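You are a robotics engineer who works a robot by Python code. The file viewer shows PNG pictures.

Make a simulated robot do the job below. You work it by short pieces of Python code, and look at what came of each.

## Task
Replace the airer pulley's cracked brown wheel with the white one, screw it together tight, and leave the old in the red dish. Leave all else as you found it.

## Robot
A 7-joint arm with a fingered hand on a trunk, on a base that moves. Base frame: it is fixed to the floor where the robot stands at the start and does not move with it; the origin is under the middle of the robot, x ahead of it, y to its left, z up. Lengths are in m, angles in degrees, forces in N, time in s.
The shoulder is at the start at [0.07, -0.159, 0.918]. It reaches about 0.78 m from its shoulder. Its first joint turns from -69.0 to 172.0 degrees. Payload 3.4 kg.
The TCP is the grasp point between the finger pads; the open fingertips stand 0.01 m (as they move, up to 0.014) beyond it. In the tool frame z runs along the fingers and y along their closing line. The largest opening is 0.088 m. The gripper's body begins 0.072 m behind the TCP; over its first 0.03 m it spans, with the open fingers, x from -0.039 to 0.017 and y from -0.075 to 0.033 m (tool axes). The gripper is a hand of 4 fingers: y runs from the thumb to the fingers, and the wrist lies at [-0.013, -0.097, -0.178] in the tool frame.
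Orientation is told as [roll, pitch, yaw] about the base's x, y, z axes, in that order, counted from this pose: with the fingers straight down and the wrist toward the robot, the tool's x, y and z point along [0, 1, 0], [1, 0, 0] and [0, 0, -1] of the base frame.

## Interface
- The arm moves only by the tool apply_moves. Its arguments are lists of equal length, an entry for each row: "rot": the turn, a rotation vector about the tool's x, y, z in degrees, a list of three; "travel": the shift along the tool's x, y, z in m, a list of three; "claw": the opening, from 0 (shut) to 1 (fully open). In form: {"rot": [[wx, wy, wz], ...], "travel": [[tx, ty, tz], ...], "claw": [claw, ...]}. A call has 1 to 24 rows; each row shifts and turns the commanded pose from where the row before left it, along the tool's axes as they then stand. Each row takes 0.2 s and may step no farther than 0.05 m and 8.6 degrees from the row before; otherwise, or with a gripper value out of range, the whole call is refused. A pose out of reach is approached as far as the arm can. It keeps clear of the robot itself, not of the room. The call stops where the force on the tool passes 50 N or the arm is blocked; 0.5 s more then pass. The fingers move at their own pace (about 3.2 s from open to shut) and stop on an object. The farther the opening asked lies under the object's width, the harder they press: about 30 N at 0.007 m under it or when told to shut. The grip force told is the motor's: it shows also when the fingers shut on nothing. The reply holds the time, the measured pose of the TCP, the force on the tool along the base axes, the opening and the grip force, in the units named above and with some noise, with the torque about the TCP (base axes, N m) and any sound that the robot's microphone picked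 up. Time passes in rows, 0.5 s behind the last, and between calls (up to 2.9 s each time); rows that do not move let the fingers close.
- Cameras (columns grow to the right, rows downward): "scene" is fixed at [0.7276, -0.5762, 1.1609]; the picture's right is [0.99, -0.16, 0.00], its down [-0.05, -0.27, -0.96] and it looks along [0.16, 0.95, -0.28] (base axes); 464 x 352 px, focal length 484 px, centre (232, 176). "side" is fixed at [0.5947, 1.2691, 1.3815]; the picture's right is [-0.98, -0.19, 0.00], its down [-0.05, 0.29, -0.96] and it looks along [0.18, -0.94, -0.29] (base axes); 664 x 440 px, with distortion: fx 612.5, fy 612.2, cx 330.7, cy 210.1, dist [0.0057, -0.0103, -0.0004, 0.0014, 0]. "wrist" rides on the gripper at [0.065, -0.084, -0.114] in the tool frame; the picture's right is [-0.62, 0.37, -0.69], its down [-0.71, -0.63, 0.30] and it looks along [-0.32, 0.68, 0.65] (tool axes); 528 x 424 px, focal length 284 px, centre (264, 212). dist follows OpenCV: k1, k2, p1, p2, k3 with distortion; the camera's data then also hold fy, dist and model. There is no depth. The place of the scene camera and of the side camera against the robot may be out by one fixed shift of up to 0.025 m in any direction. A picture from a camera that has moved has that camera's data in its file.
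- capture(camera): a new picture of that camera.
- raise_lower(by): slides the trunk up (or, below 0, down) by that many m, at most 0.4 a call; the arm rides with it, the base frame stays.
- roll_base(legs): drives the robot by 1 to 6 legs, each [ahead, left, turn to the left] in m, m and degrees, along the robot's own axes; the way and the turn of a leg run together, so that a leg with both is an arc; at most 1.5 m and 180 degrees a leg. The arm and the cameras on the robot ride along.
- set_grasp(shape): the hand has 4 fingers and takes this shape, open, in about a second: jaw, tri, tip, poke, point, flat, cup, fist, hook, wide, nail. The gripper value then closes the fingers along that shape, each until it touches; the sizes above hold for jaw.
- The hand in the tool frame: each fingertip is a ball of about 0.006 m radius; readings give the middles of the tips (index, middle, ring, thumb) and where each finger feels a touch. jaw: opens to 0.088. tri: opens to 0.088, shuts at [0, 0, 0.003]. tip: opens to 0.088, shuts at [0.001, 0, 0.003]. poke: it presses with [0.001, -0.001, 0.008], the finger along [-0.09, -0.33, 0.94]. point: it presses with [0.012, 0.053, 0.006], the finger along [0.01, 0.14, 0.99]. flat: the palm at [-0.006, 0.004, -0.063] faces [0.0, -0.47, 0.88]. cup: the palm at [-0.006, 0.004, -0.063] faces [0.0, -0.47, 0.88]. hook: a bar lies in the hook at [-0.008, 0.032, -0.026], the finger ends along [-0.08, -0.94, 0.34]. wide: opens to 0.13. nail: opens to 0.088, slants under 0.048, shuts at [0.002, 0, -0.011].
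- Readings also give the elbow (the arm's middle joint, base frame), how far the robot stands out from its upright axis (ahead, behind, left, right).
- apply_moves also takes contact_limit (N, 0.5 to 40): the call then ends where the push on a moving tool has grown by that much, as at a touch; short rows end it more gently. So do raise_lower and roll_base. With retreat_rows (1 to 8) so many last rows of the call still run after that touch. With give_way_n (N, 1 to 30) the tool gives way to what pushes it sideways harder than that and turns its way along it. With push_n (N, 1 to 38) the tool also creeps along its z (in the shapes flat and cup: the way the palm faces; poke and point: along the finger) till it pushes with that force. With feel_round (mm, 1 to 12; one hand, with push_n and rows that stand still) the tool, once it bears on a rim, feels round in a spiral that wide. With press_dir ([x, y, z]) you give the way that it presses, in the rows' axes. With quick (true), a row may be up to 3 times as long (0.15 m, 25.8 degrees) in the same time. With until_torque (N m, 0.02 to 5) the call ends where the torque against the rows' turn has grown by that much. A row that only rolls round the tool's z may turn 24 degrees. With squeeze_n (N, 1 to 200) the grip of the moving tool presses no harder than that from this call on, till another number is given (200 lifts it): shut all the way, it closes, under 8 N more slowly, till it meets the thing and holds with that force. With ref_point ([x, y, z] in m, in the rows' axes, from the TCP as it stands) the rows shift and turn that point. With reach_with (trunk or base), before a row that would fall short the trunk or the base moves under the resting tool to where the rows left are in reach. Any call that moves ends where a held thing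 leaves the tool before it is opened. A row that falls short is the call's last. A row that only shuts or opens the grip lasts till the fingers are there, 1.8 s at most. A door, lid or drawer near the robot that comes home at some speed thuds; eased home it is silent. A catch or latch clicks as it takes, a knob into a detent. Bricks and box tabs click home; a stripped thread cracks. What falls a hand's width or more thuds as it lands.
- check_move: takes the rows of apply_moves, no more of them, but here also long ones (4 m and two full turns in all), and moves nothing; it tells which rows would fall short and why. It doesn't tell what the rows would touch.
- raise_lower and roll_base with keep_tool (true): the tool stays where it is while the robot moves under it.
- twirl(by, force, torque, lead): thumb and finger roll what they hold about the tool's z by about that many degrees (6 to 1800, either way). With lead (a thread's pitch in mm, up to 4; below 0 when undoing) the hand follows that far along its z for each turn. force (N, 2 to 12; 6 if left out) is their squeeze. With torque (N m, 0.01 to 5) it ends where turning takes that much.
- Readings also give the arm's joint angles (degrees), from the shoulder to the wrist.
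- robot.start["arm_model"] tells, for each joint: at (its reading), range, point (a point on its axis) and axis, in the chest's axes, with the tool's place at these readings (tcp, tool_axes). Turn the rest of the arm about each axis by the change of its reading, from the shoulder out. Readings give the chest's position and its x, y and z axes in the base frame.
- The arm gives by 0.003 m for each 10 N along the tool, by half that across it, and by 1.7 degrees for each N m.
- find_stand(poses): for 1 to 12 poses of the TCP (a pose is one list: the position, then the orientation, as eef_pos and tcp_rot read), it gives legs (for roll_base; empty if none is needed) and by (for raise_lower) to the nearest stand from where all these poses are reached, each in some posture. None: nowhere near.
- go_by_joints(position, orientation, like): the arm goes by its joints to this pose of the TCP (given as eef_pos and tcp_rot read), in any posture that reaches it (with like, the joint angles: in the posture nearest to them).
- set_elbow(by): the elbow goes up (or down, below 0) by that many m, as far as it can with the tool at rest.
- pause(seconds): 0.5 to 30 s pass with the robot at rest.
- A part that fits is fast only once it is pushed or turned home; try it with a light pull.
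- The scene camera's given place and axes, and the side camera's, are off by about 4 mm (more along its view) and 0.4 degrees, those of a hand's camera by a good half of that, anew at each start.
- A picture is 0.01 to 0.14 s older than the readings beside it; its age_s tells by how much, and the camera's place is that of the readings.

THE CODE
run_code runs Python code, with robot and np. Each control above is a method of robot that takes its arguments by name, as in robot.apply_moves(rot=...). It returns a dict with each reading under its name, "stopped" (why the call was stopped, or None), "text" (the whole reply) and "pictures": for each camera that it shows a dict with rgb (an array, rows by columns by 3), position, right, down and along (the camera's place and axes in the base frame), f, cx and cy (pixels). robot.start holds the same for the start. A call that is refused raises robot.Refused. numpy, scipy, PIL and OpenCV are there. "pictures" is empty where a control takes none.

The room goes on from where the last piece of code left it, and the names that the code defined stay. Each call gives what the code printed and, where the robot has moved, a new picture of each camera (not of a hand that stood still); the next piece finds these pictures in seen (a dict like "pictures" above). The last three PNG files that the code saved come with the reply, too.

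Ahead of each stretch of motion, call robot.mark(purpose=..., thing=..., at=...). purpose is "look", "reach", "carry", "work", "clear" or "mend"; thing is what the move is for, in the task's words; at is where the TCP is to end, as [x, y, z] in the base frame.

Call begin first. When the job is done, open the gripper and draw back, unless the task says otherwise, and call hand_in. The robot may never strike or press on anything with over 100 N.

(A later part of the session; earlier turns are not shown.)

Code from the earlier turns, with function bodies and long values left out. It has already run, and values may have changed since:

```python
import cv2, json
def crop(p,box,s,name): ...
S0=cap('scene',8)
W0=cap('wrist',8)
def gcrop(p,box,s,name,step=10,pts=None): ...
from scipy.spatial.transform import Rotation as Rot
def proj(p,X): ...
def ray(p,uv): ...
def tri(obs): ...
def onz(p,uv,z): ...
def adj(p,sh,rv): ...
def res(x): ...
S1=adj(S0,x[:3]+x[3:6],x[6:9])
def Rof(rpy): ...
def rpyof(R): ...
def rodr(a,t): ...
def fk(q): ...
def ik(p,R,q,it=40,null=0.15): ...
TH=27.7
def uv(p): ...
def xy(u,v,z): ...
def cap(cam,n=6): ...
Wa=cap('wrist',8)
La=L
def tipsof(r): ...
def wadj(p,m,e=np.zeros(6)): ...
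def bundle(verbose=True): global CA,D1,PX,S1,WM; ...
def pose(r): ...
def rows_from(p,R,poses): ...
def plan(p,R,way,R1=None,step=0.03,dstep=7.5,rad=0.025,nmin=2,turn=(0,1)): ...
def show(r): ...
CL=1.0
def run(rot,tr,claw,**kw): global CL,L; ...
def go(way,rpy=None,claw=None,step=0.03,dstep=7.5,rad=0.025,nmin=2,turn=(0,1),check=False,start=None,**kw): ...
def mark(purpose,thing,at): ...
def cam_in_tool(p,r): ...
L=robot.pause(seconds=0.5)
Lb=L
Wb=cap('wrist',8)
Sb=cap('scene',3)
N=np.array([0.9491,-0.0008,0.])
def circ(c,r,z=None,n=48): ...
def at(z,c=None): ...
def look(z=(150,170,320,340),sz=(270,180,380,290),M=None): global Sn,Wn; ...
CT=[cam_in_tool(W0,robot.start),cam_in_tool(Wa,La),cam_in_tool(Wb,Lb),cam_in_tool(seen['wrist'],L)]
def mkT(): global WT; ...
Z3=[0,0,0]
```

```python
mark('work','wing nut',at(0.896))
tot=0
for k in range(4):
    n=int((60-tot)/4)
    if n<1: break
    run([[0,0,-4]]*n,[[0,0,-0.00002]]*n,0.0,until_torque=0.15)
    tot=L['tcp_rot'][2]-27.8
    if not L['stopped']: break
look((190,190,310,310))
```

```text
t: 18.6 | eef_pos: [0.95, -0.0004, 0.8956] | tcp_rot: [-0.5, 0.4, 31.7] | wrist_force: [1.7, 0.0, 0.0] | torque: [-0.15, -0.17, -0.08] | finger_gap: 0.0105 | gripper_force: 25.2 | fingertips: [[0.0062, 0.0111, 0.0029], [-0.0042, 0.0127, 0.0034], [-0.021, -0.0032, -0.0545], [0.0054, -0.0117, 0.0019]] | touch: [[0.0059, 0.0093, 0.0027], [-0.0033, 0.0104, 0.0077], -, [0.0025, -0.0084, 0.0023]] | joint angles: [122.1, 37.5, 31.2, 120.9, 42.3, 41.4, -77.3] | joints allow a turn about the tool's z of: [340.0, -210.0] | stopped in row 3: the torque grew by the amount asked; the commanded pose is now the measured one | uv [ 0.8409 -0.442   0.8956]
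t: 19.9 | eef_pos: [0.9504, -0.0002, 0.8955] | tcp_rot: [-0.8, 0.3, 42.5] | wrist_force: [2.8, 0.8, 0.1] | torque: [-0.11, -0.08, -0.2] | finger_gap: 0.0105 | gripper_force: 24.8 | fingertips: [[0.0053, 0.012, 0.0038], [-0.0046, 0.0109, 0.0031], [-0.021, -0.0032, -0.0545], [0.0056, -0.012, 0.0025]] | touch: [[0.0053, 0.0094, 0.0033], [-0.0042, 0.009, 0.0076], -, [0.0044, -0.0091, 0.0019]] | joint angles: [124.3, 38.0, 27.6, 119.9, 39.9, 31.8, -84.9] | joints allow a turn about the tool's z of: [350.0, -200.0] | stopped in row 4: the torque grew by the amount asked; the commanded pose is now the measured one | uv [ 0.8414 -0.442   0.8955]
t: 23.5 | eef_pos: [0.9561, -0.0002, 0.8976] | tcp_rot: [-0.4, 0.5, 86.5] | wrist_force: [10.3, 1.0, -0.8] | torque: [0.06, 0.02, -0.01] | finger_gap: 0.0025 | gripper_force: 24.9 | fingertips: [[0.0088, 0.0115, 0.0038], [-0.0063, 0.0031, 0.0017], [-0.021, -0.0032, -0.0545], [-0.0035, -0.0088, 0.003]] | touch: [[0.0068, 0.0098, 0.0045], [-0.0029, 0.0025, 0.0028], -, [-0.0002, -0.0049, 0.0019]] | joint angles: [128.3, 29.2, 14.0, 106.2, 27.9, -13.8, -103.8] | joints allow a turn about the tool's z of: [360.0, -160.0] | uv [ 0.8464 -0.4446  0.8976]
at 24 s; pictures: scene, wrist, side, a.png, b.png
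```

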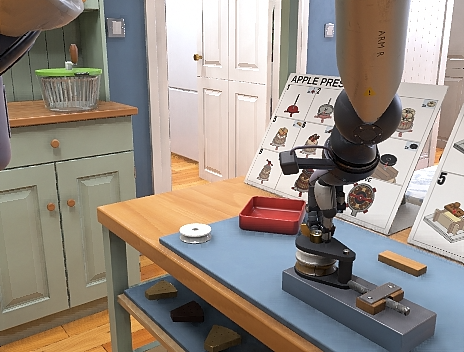

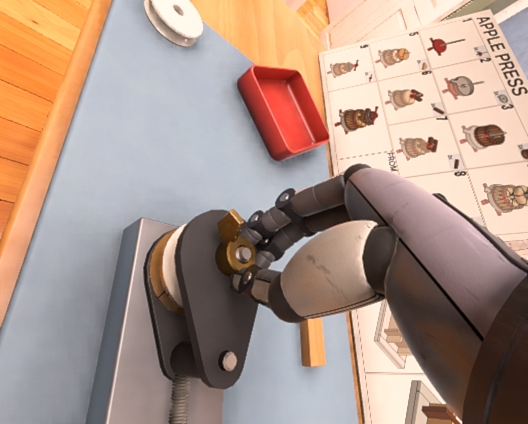

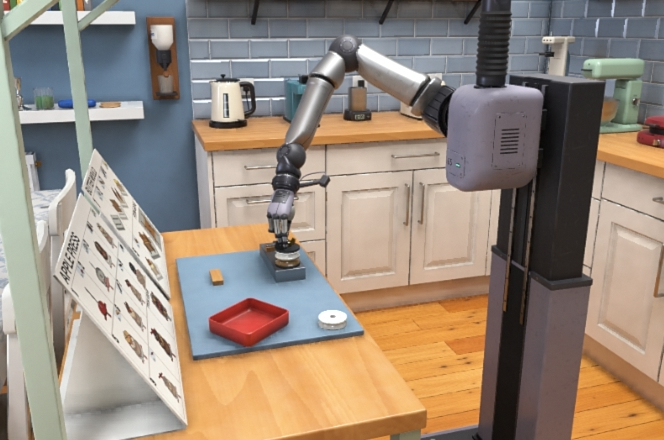

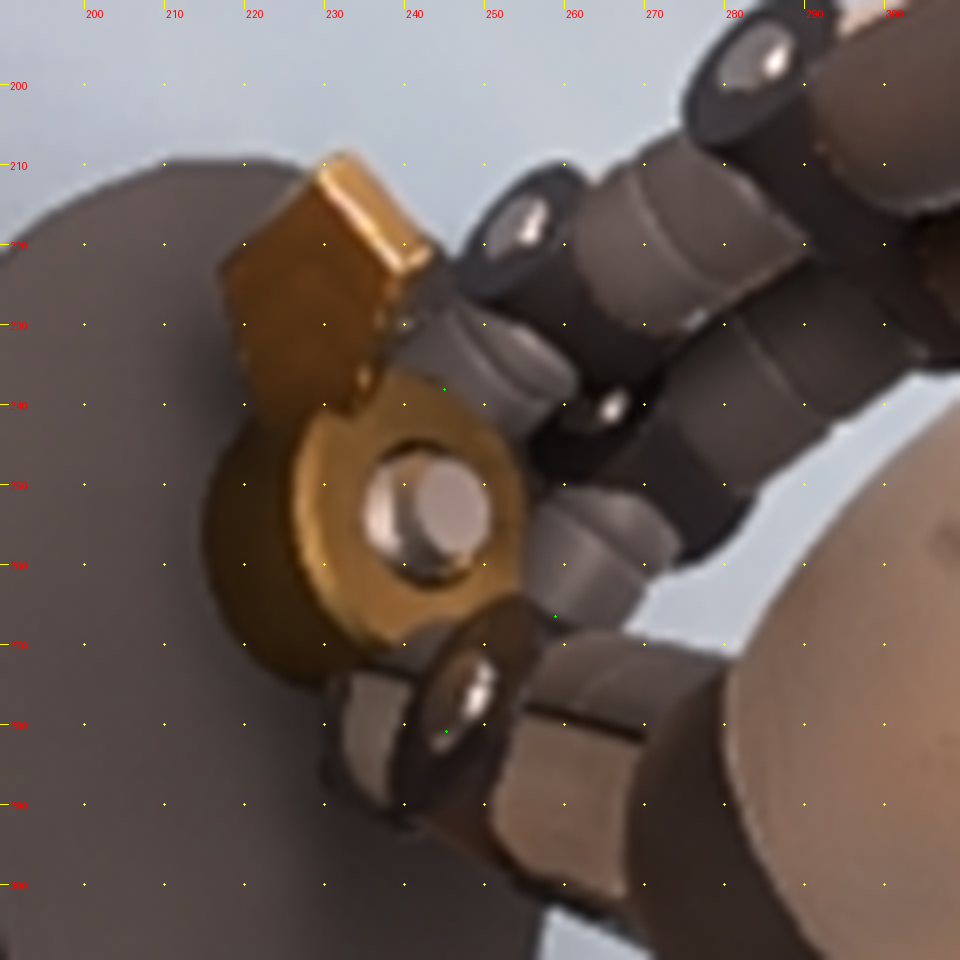

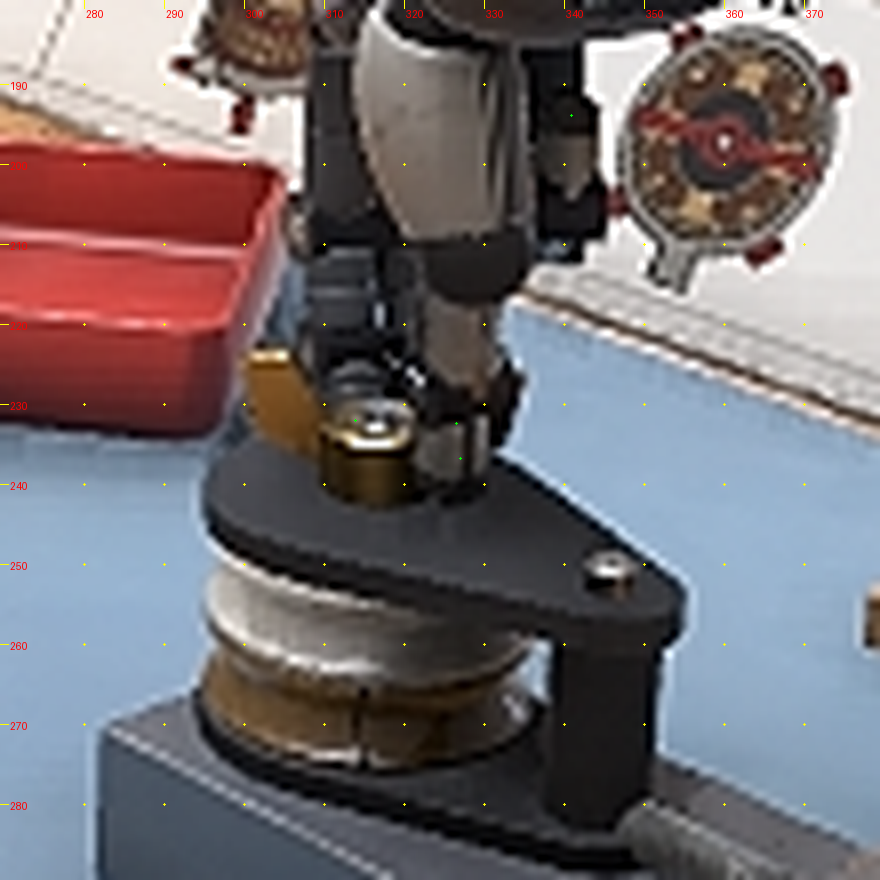

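```python
mark('clear','wing nut',at(0.935))
p,R=pose(L)
d=R.T@np.array([-0.003,0,0])
run([Z3]*9,[d/2,d/2,Z3,Z3,[0,0,-0.003],[0,0,-0.008],[0,0,-0.012],[0,0,-0.01],[0,0,-0.005]],0.36)
L=robot.set_grasp(shape='poke'); show(L)
look((130,190,310,390),sz=(270,160,380,290),M=circ(N,0.01,0.8973,24))
CT.append(cam_in_tool(cap('wrist',1),L)); mkT()
```

```text
t: 25.9 | eef_pos: [0.9463, -0.0006, 0.9339] | tcp_rot: [0.0, 0.5, 86.5] | wrist_force: [0.0, 0.3, 0.5] | torque: [0.01, 0.0, -0.01] | finger_gap: 0.0328 | gripper_force: 0.1 | fingertips: [[0.007, 0.0227, 0.003], [-0.0069, 0.0214, 0.0033], [-0.0215, -0.0061, -0.0463], [0.0002, -0.0233, 0.0026]] | joint angles: [135.9, 25.7, 10.4, 109.4, 31.9, -17.3, -103.1] | joints allow a turn about the tool's z of: [360.0, -160.0] | uv [ 0.8376 -0.4404  0.9339]
t: 27.5 | eef_pos: [0.946, -0.001, 0.934] | tcp_rot: [0.0, 0.5, 86.5] | wrist_force: [0.8, 0.0, 0.2] | torque: [0.03, 0.0, 0.0] | finger_gap: 0.0002 | gripper_force: 0.1 | fingertips: [[0.0027, 0.0025, 0.0033], [-0.0074, -0.0018, -0.0379], [-0.0211, -0.0058, -0.0395], [0.0087, 0.0013, -0.0326]] | joint angles: [136.0, 25.7, 10.4, 109.5, 31.9, -17.3, -103.1] | uv [ 0.8371 -0.4406  0.934 ]
at 28 s; pictures: scene, wrist, side, a.png, b.png
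```

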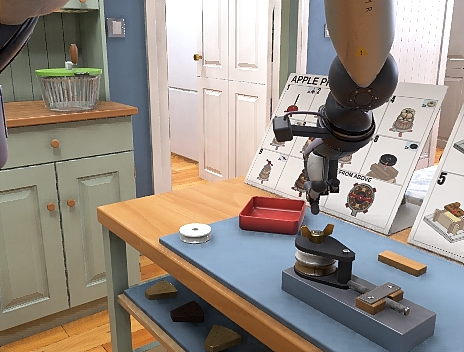

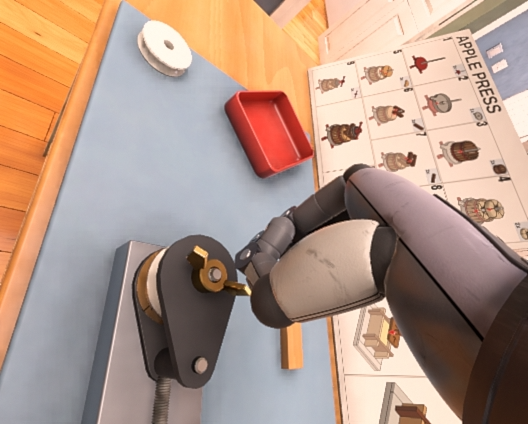

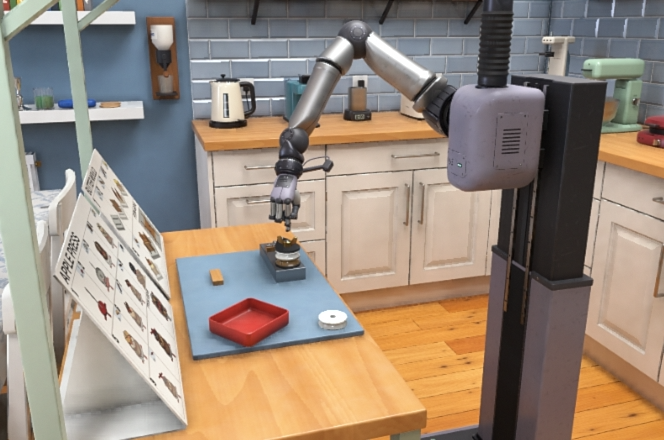

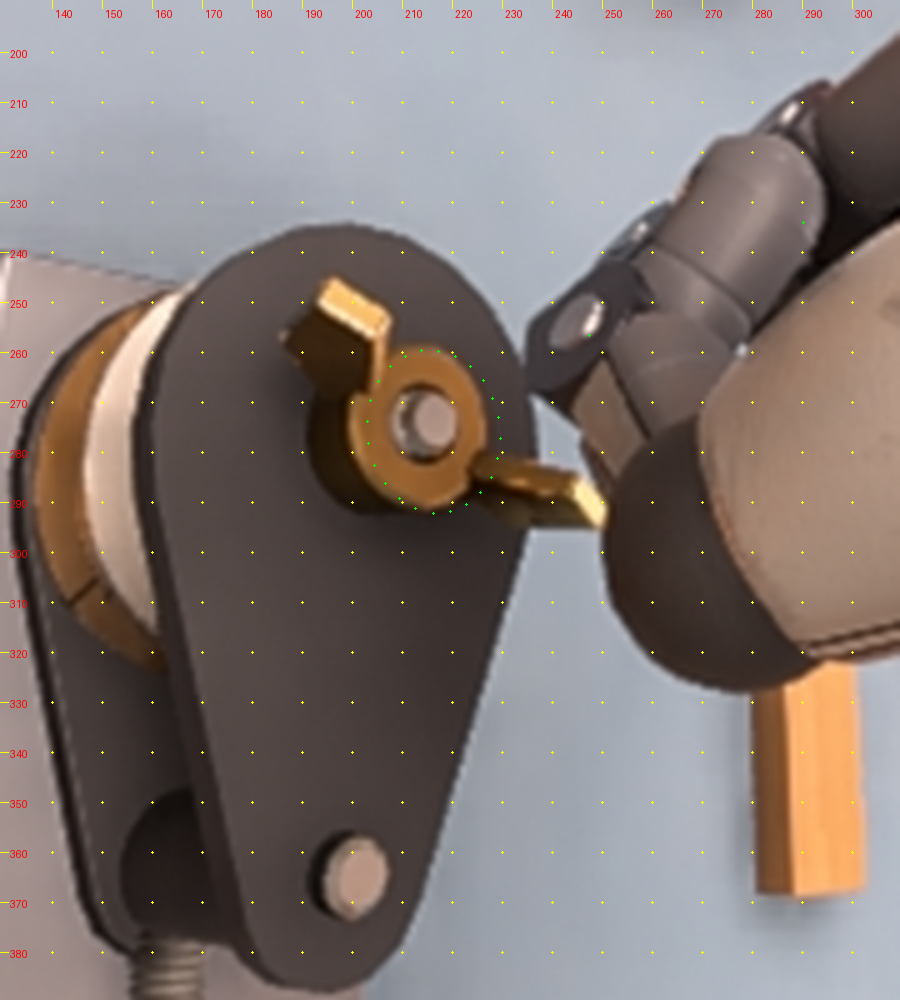

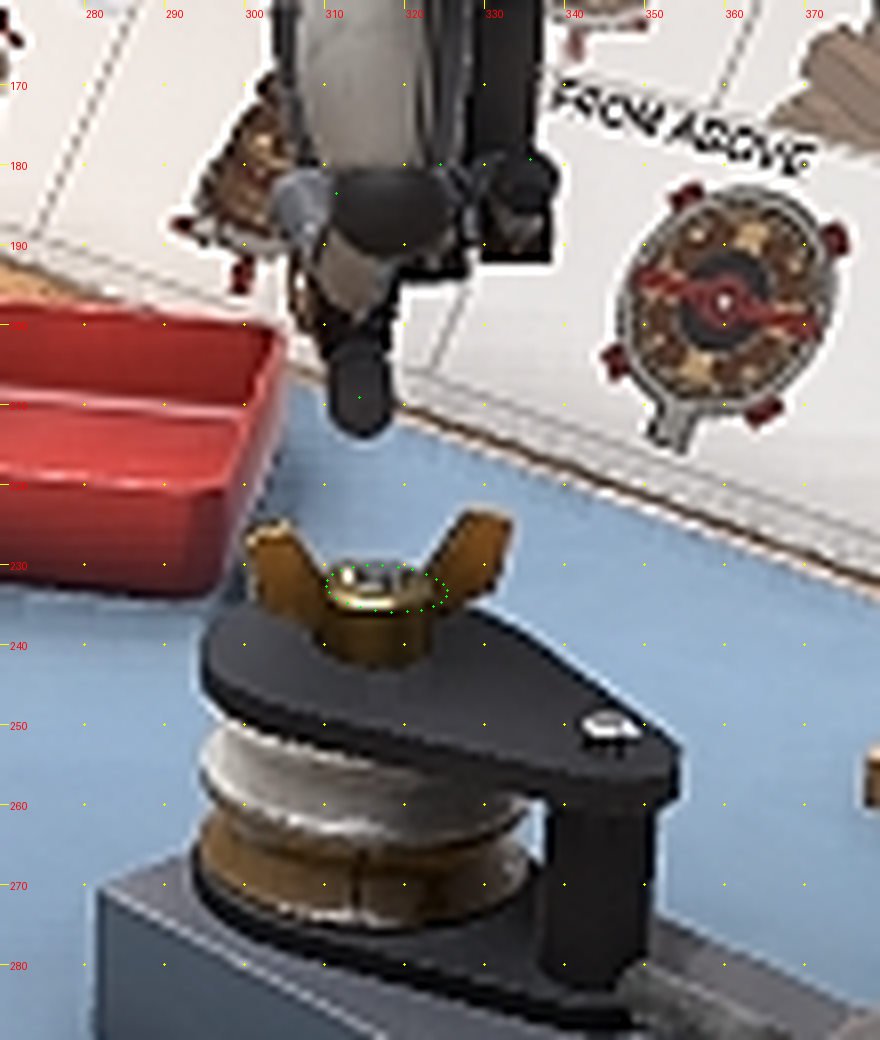

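```python
print(tri([(Wn,(213.2,275.2)),(Sn,(316,233))]),tri([(Wn,(215.9,274.2)),(Sn,(316.1,231.2))]),tri([(Wn,(200.9,364.6)),(Sn,(345.7,249.6))]))
print(onz(Wn,(215.9,274.2),0.8997),onz(Wn,(200.9,364.6),0.8909))
a=onz(Wn,(200.3,251.3),0.909);b=onz(Wn,(246,288),0.909);print(a,b,np.degrees(np.arctan2(*(b-a)[1::-1])))
def shift(A,B,box):
    a=cv2.cvtColor(A['rgb'],cv2.COLOR_RGB2GRAY).astype(np.float32);b=cv2.cvtColor(B['rgb'],cv2.COLOR_RGB2GRAY).astype(np.float32)
    w=np.array([[1,0,box[0]],[0,1,box[1]]],np.float32)
    cc,w=cv2.findTransformECC(a[box[1]:box[3],box[0]:box[2]],b,w,cv2.MOTION_TRANSLATION,(3,100,1e-5),None,3)
    return round(cc,3),w[:,2]-box[:2]
print(shift(S0,Sn,(276,262,310,300)),shift(S0,Sn,(385,300,445,350)))
print(proj(Wn,PX['newhole']))
gcrop(Wn,(120,0,220,100),8,'a.png',pts=proj(Wn,np.vstack([circ(PX['newhole'],0.0275),PX['newhole'],PX['matcorner']])))
```

```text
(array([ 0.946 , -0.0028,  0.8985]), [array([-0.3, -0.3]), array([ 0.2, -0.1])]) (array([ 0.9461, -0.0024,  0.9009]), [array([-0.3, -0.3]), array([ 0.2, -0.1])]) (array([ 0.9701, -0.0456,  0.8918]), [array([0.7, 0.5]), array([-0.4,  0.2])])
[ 0.947  -0.0018  0.8997] [ 0.97   -0.0453  0.8909]
[ 0.927  -0.0022  0.909 ] [ 0.9651 -0.0007  0.909 ] 2.3424334446953754
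(0.987, array([-1.2579,  0.2794])) (0.98, array([-1.0836, -0.1939]))
[[170.4142  44.2555]]
at 28 s; pictures: a.png
```

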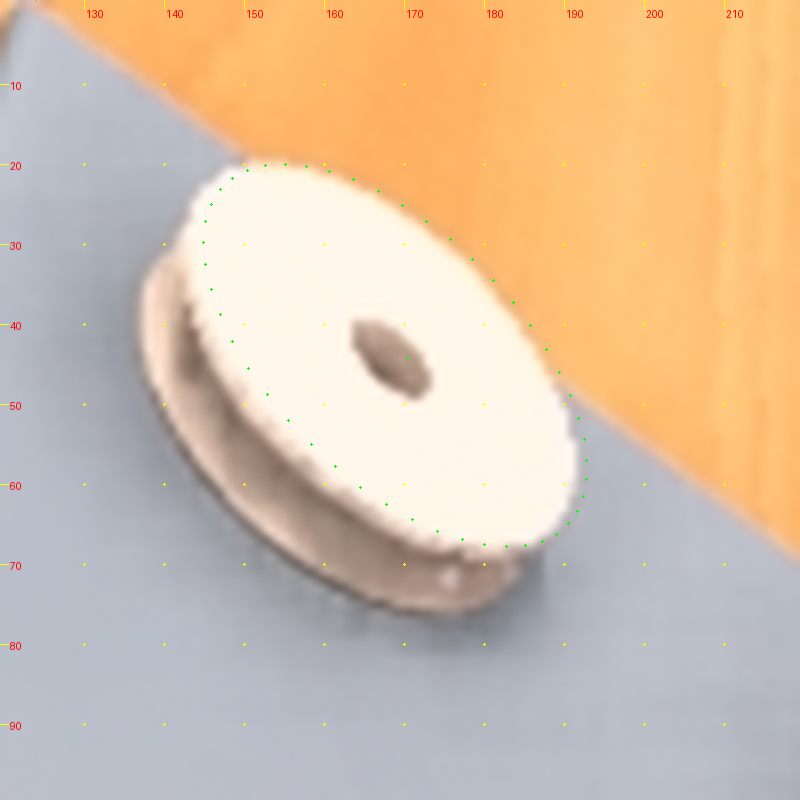

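```python
for n,b in dict(dish=(235,200,295,238),wheel=(172,215,220,250),strip=(372,243,432,282),cab=(20,130,120,230),corner=(90,190,140,240),block=(276,262,310,300),clamp=(352,276,415,320)).items(): print(n,shift(S0,Sn,b),shift(S0,Sb,b))
```

```text
dish (0.998, array([-0.3143,  0.0272])) (0.996, array([-0.0119,  0.0053]))
wheel (0.995, array([-0.2722,  0.0266])) (0.997, array([ 0.0369, -0.0093]))
strip (0.986, array([-0.305 ,  0.0068])) (0.996, array([-0.0242,  0.0085]))
cab (0.997, array([0.0175, 0.0124])) (0.997, array([0.0215, 0.0158]))
corner (0.995, array([ 0.0176, -0.0417])) (0.995, array([-0.0002, -0.0352]))
block (0.987, array([-1.2579,  0.2794])) (0.988, array([0.1506, 0.1371]))
clamp (0.968, array([-1.1581, -0.1658])) (0.967, array([0.0323, 0.083 ]))
at 28 s; pictures: none, as the robot has not moved
```

```python
N=np.array([0.9468,-0.0019,0]); Rk=Rof([0,0,TH]); off=Rk@np.array([0.0027,0.0025,0.0033]); RAD=0.019
def cp(a,z): return at(z)+RAD*np.array([np.cos(np.radians(a)),np.sin(np.radians(a)),0])-off
mark('reach','wing nut',cp(290,0.902))
go([cp(290,0.925),cp(290,0.902)],[0,0,TH],rad=0.012,step=0.01,dstep=8.3,turn=(0,0.8))
def spin(a0,a1,z0,z1,da=30,**kw):
    n=int(np.ceil(abs(a1-a0)/da))
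    ps=[(cp(a,z),Rk) for a,z in zip(np.linspace(a0,a1,n+1)[1:],np.linspace(z0,z1,n+1)[1:])]
    rot,tr=rows_from(cp(a0,z0),Rk,ps); return run(rot,tr,CL,**kw)
print('err',np.array(L['eef_pos'])-cp(290,0.902))
if np.linalg.norm(np.array(L['eef_pos'])-cp(290,0.902))<0.0035:
    mark('work','wing nut',cp(290+420,0.9035))
    spin(290,290+420,0.902,0.9035,da=20,contact_limit=4)
    print('err',np.array(L['eef_pos'])-cp(710,0.9035))
look((150,170,330,350),sz=(280,190,360,270),M=circ(N,0.0095,0.8973,24))
```

```text
t: 30.3 | eef_pos: [0.9519, -0.0241, 0.9056] | tcp_rot: [-0.1, -0.1, 27.6] | wrist_force: [-0.8, 0.6, 0.0] | torque: [0.01, -0.01, 0.01] | finger_gap: 0.0002 | gripper_force: 0.2 | fingertips: [[0.0019, -0.0016, 0.002], [-0.0064, -0.0028, -0.0407], [-0.0213, -0.006, -0.0479], [0.0048, -0.0037, -0.0338]] | joint angles: [127.5, 38.2, 25.9, 124.0, 41.4, 41.2, -72.3] | joints allow a turn about the tool's z of: [340.0, -220.0] | uv [ 0.8316 -0.4638  0.9056]
err [-0.0004 -0.0008  0.0003]
t: 36.4 | eef_pos: [0.9641, -0.0091, 0.9092] | tcp_rot: [-0.1, -0.1, 27.6] | wrist_force: [-0.7, -2.0, 0.6] | torque: [0.03, 0.01, 0.0] | finger_gap: 0.0002 | gripper_force: 0.1 | fingertips: [[0.0025, 0.0017, 0.0031], [-0.0064, -0.0028, -0.0407], [-0.0213, -0.006, -0.0479], [0.0047, -0.0016, -0.0346]] | touch: [[0.0065, 0.005, -0.0037], -, -, -] | joint angles: [127.1, 34.4, 26.5, 120.0, 44.9, 38.8, -72.9] | joints allow a turn about the tool's z of: [340.0, -210.0] | uv [ 0.8494 -0.4562  0.9092]
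err [-0.0005 -0.0003  0.0024]
at 36 s; pictures: scene, wrist, side, a.png, b.png
```

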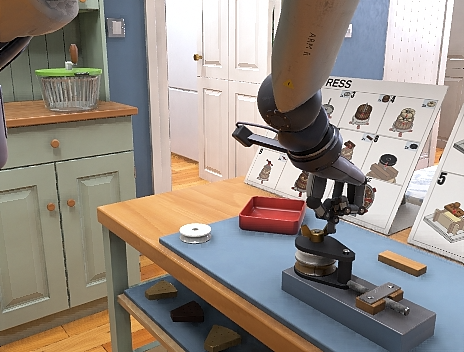

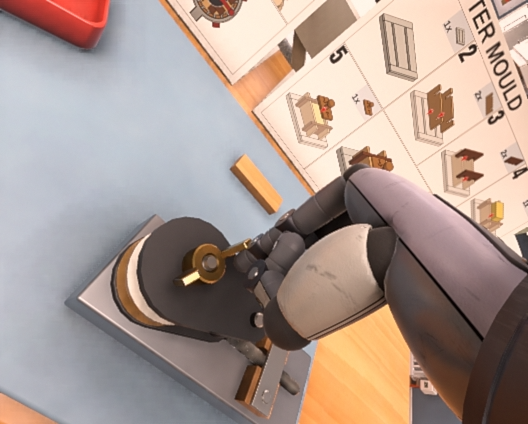

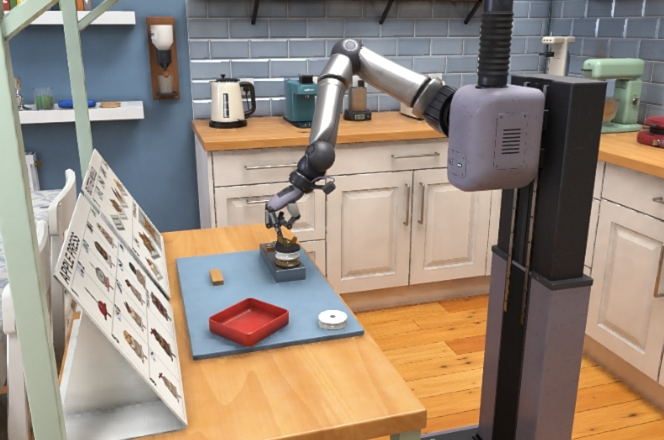

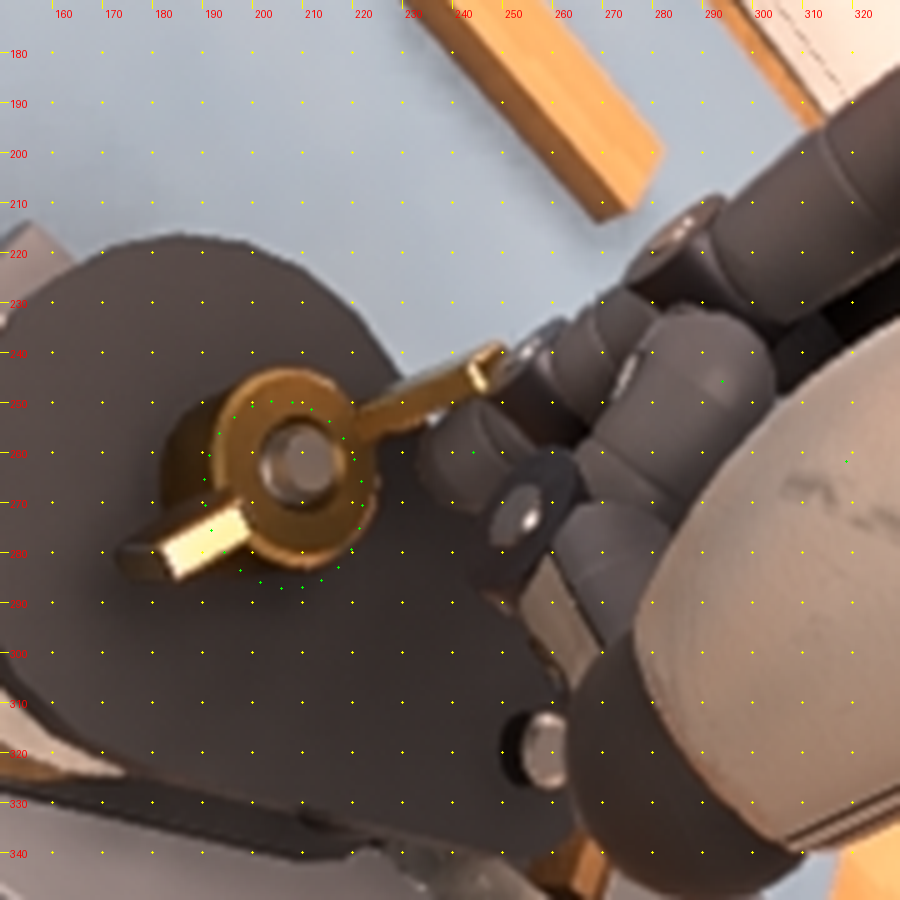

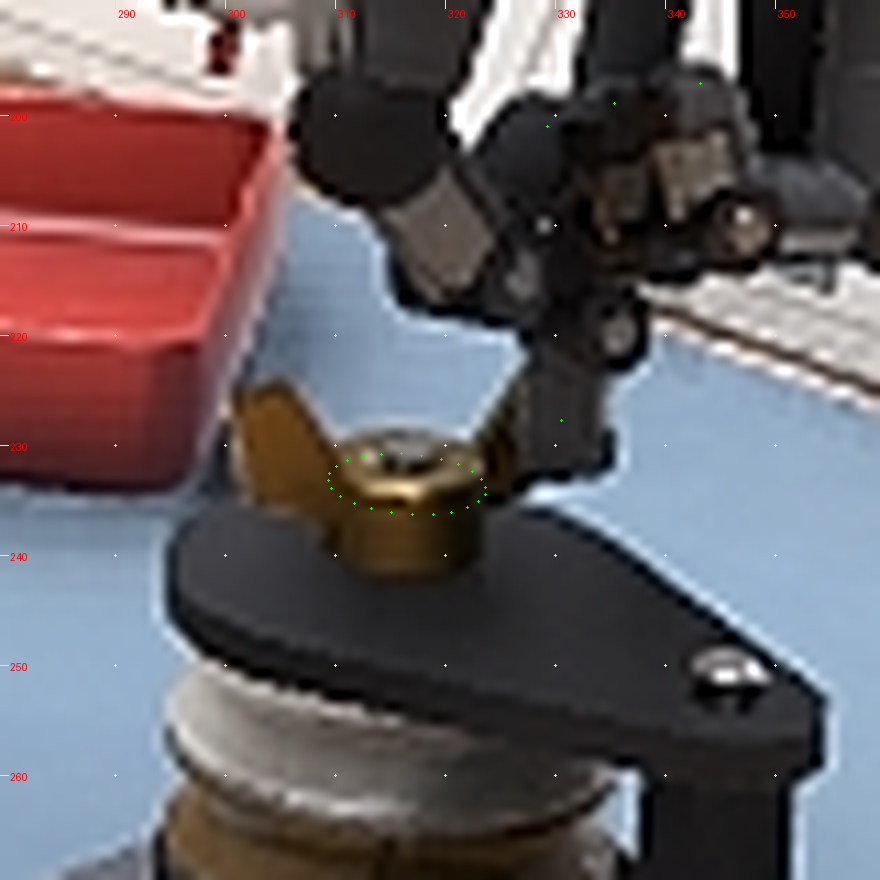

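```python
S_1=Sn
mark('work','wing nut',cp(710+720,0.906))
spin(710,710+720,0.9035,0.906,da=30)
print('err',np.array(L['eef_pos'])-cp(710,0.906))
look((150,190,290,330),sz=(280,190,360,270),M=circ(N,0.0095,0.9037,24))
print(shift(S_1,Sn,(298,221,313,233)),shift(S_1,Sn,(276,262,310,300)))
```

```text
t: 41.8 | eef_pos: [0.9644, -0.0091, 0.9108] | tcp_rot: [-0.1, -0.1, 27.6] | wrist_force: [-1.1, -1.4, 0.9] | torque: [0.02, 0.0, 0.01] | finger_gap: 0.0002 | gripper_force: 0.0 | fingertips: [[0.0025, 0.0017, 0.0031], [-0.0064, -0.0028, -0.0407], [-0.0213, -0.006, -0.0479], [0.0047, -0.0016, -0.0346]] | touch: [[0.0071, 0.0057, -0.0034], -, -, -] | joint angles: [127.8, 34.4, 26.3, 120.3, 45.5, 38.7, -73.2] | joints allow a turn about the tool's z of: [340.0, -210.0] | uv [ 0.8496 -0.4564  0.9108]
err [-0.0002 -0.0003  0.0015]
(0.966, array([ 0.6403, -1.3393])) (0.999, array([-0.0038,  0.0152]))
at 42 s; pictures: scene, wrist, side, a.png, b.png
```

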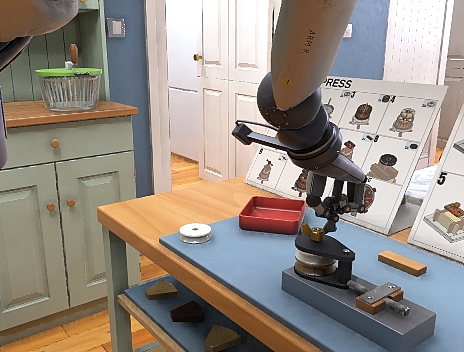

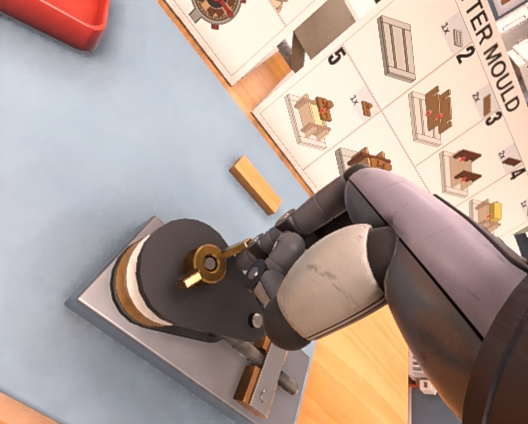

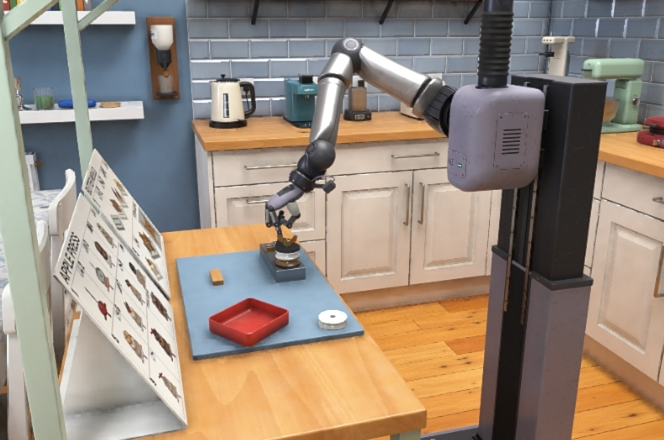

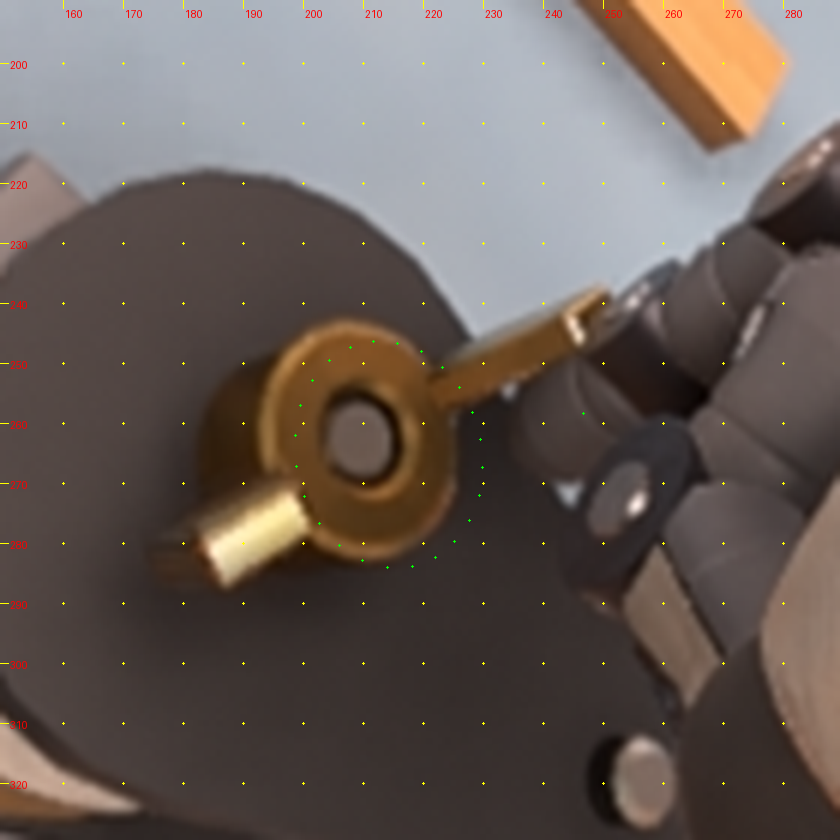

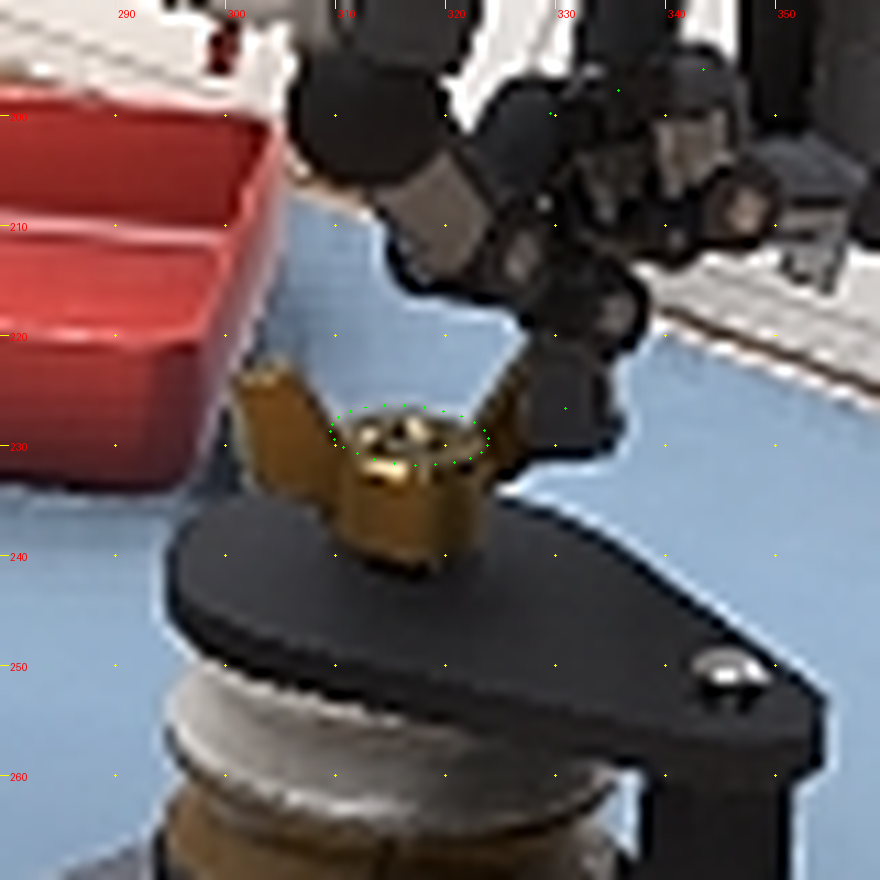

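```python
S_2=Sn
mark('work','wing nut',cp(710+720,0.908))
spin(710,710+720,0.906,0.908,da=30)
print('err',np.array(L['eef_pos'])-cp(710,0.908))
look((150,190,290,330),sz=(280,190,360,270),M=circ(N,0.0095,0.9037,24))
print(shift(S_2,Sn,(300,220,321,233)),shift(S_1,S_2,(300,221,321,234)),shift(S_1,Sn,(276,262,310,300)))
```

```text
t: 47.5 | eef_pos: [0.9653, -0.0083, 0.9127] | tcp_rot: [-0.1, -0.1, 27.6] | wrist_force: [0.6, -0.8, -0.2] | torque: [-0.02, 0.02, -0.01] | finger_gap: 0.0002 | gripper_force: 0.2 | fingertips: [[0.002, 0.001, 0.0029], [-0.0064, -0.0028, -0.0407], [-0.0213, -0.006, -0.0479], [0.0047, -0.0016, -0.0346]] | joint angles: [128.4, 33.5, 25.7, 120.0, 45.8, 37.9, -72.7] | joints allow a turn about the tool's z of: [340.0, -210.0] | uv [ 0.8508 -0.4561  0.9127]
err [0.0007 0.0005 0.0014]
(0.965, array([ 0.2786, -1.8272])) (0.972, array([ 0.5229, -1.8941])) (0.998, array([-0.0278,  0.0153]))
at 48 s; pictures: scene, wrist, side, a.png, b.png
```

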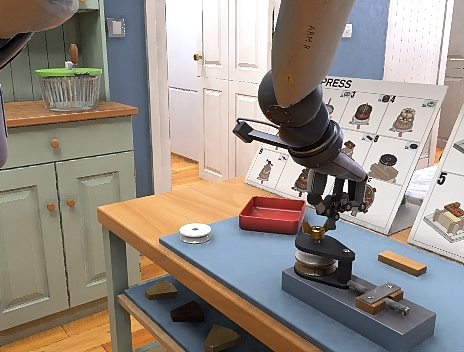

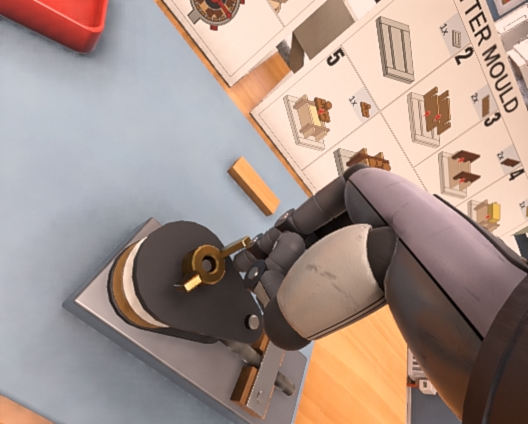

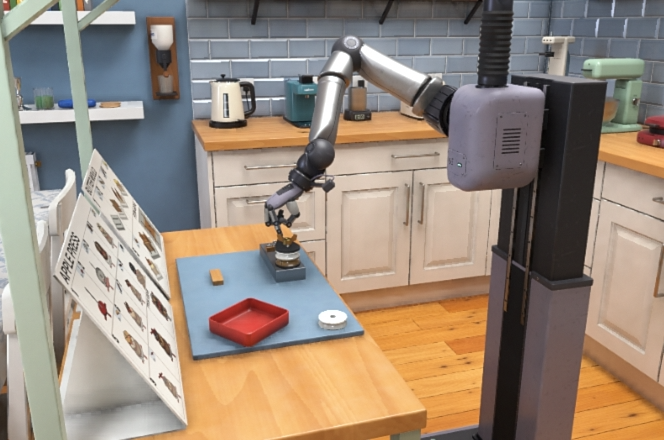

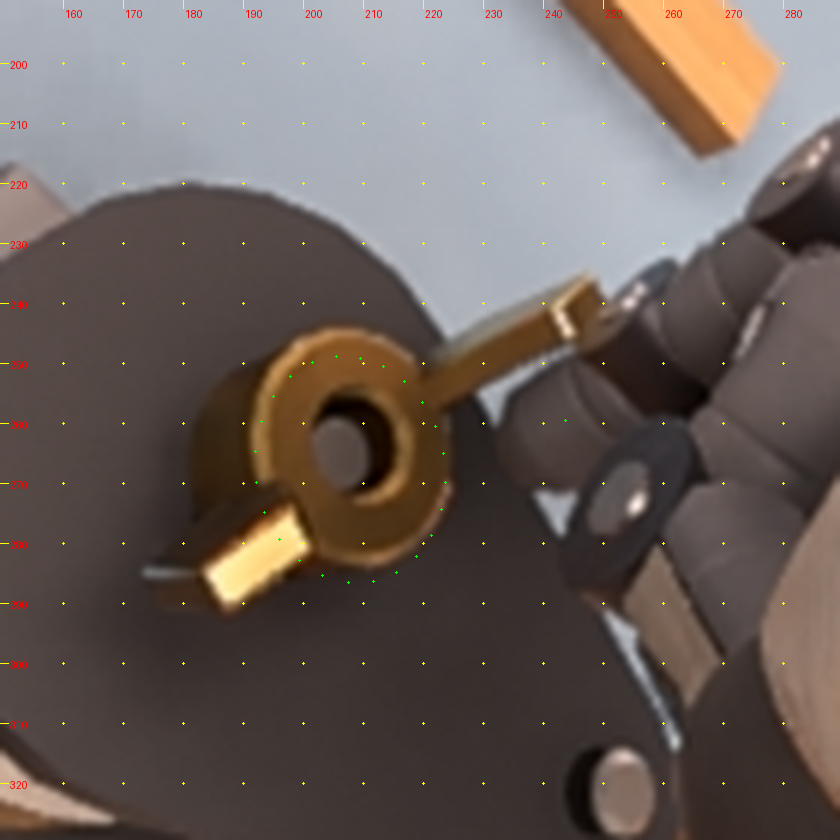

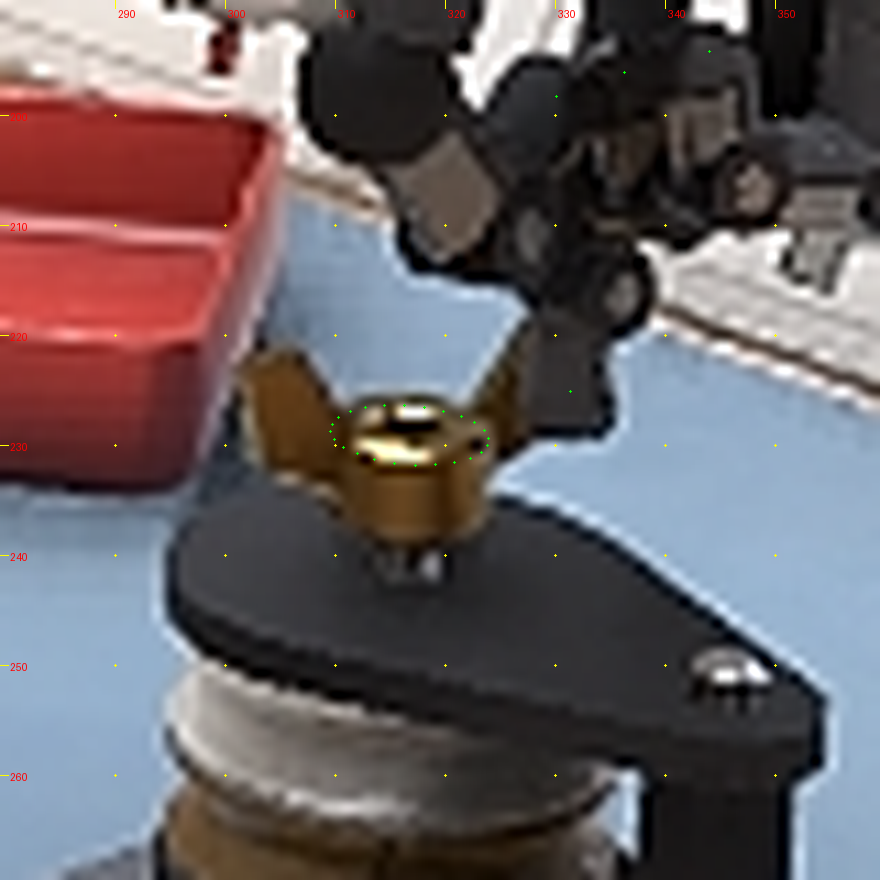

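```python
S_3=Sn
mark('work','wing nut',cp(710+95,0.908))
spin(710,805,0.908,0.908,da=16)
mark('reach','wing nut',at(0.935))
go([cp(805,0.93),at(0.937)],[0,0,TH],rad=0.008,step=0.012,start=(cp(805,0.908),Rk))
CMD=(at(0.937),Rk)
L=robot.set_grasp(shape='tri'); show(L)
look((160,210,280,330),sz=(280,190,360,270),M=circ(N,0.0095,0.9037,24))
CT.append(cam_in_tool(cap('wrist',1),L)); mkT()
```

```text
t: 49.1 | eef_pos: [0.9492, 0.0131, 0.9127] | tcp_rot: [-0.2, -0.1, 27.7] | wrist_force: [-1.1, -0.4, -0.8] | torque: [0.01, 0.01, 0.02] | finger_gap: 0.0002 | gripper_force: 0.0 | fingertips: [[0.0025, 0.0003, 0.0023], [-0.0064, -0.0028, -0.0407], [-0.0213, -0.006, -0.0479], [0.0047, -0.0016, -0.0346]] | joint angles: [126.9, 29.8, 28.8, 120.6, 46.7, 40.7, -69.5] | joints allow a turn about the tool's z of: [340.0, -210.0] | uv [ 0.8465 -0.4296  0.9127]
t: 50.4 | eef_pos: [0.9473, -0.0029, 0.9396] | tcp_rot: [-0.1, -0.2, 27.7] | wrist_force: [-0.2, 0.5, 0.0] | torque: [-0.01, -0.01, -0.02] | finger_gap: 0.0002 | gripper_force: 0.1 | fingertips: [[0.0025, 0.0003, 0.0023], [-0.0064, -0.0028, -0.0407], [-0.0213, -0.006, -0.0479], [0.0047, -0.0016, -0.0346]] | joint angles: [133.6, 33.1, 26.8, 124.3, 50.9, 39.9, -74.1] | joints allow a turn about the tool's z of: [340.0, -220.0] | uv [ 0.8374 -0.4429  0.9396]
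t: 51.3 | eef_pos: [0.9473, -0.0031, 0.9393] | tcp_rot: [-0.1, -0.1, 27.6] | wrist_force: [0.5, 0.9, 0.1] | torque: [0.02, -0.01, 0.0] | finger_gap: 0.0794 | gripper_force: 0.0 | fingertips: [[0.0069, 0.0489, 0.0026], [-0.0074, 0.0451, 0.0042], [-0.0213, -0.006, -0.0479], [0.0004, -0.0467, 0.0022]] | joint angles: [133.6, 33.1, 26.7, 124.3, 50.9, 39.9, -74.1] | uv [ 0.8373 -0.4431  0.9393]
at 51 s; pictures: scene, wrist, side, a.png, b.png
```

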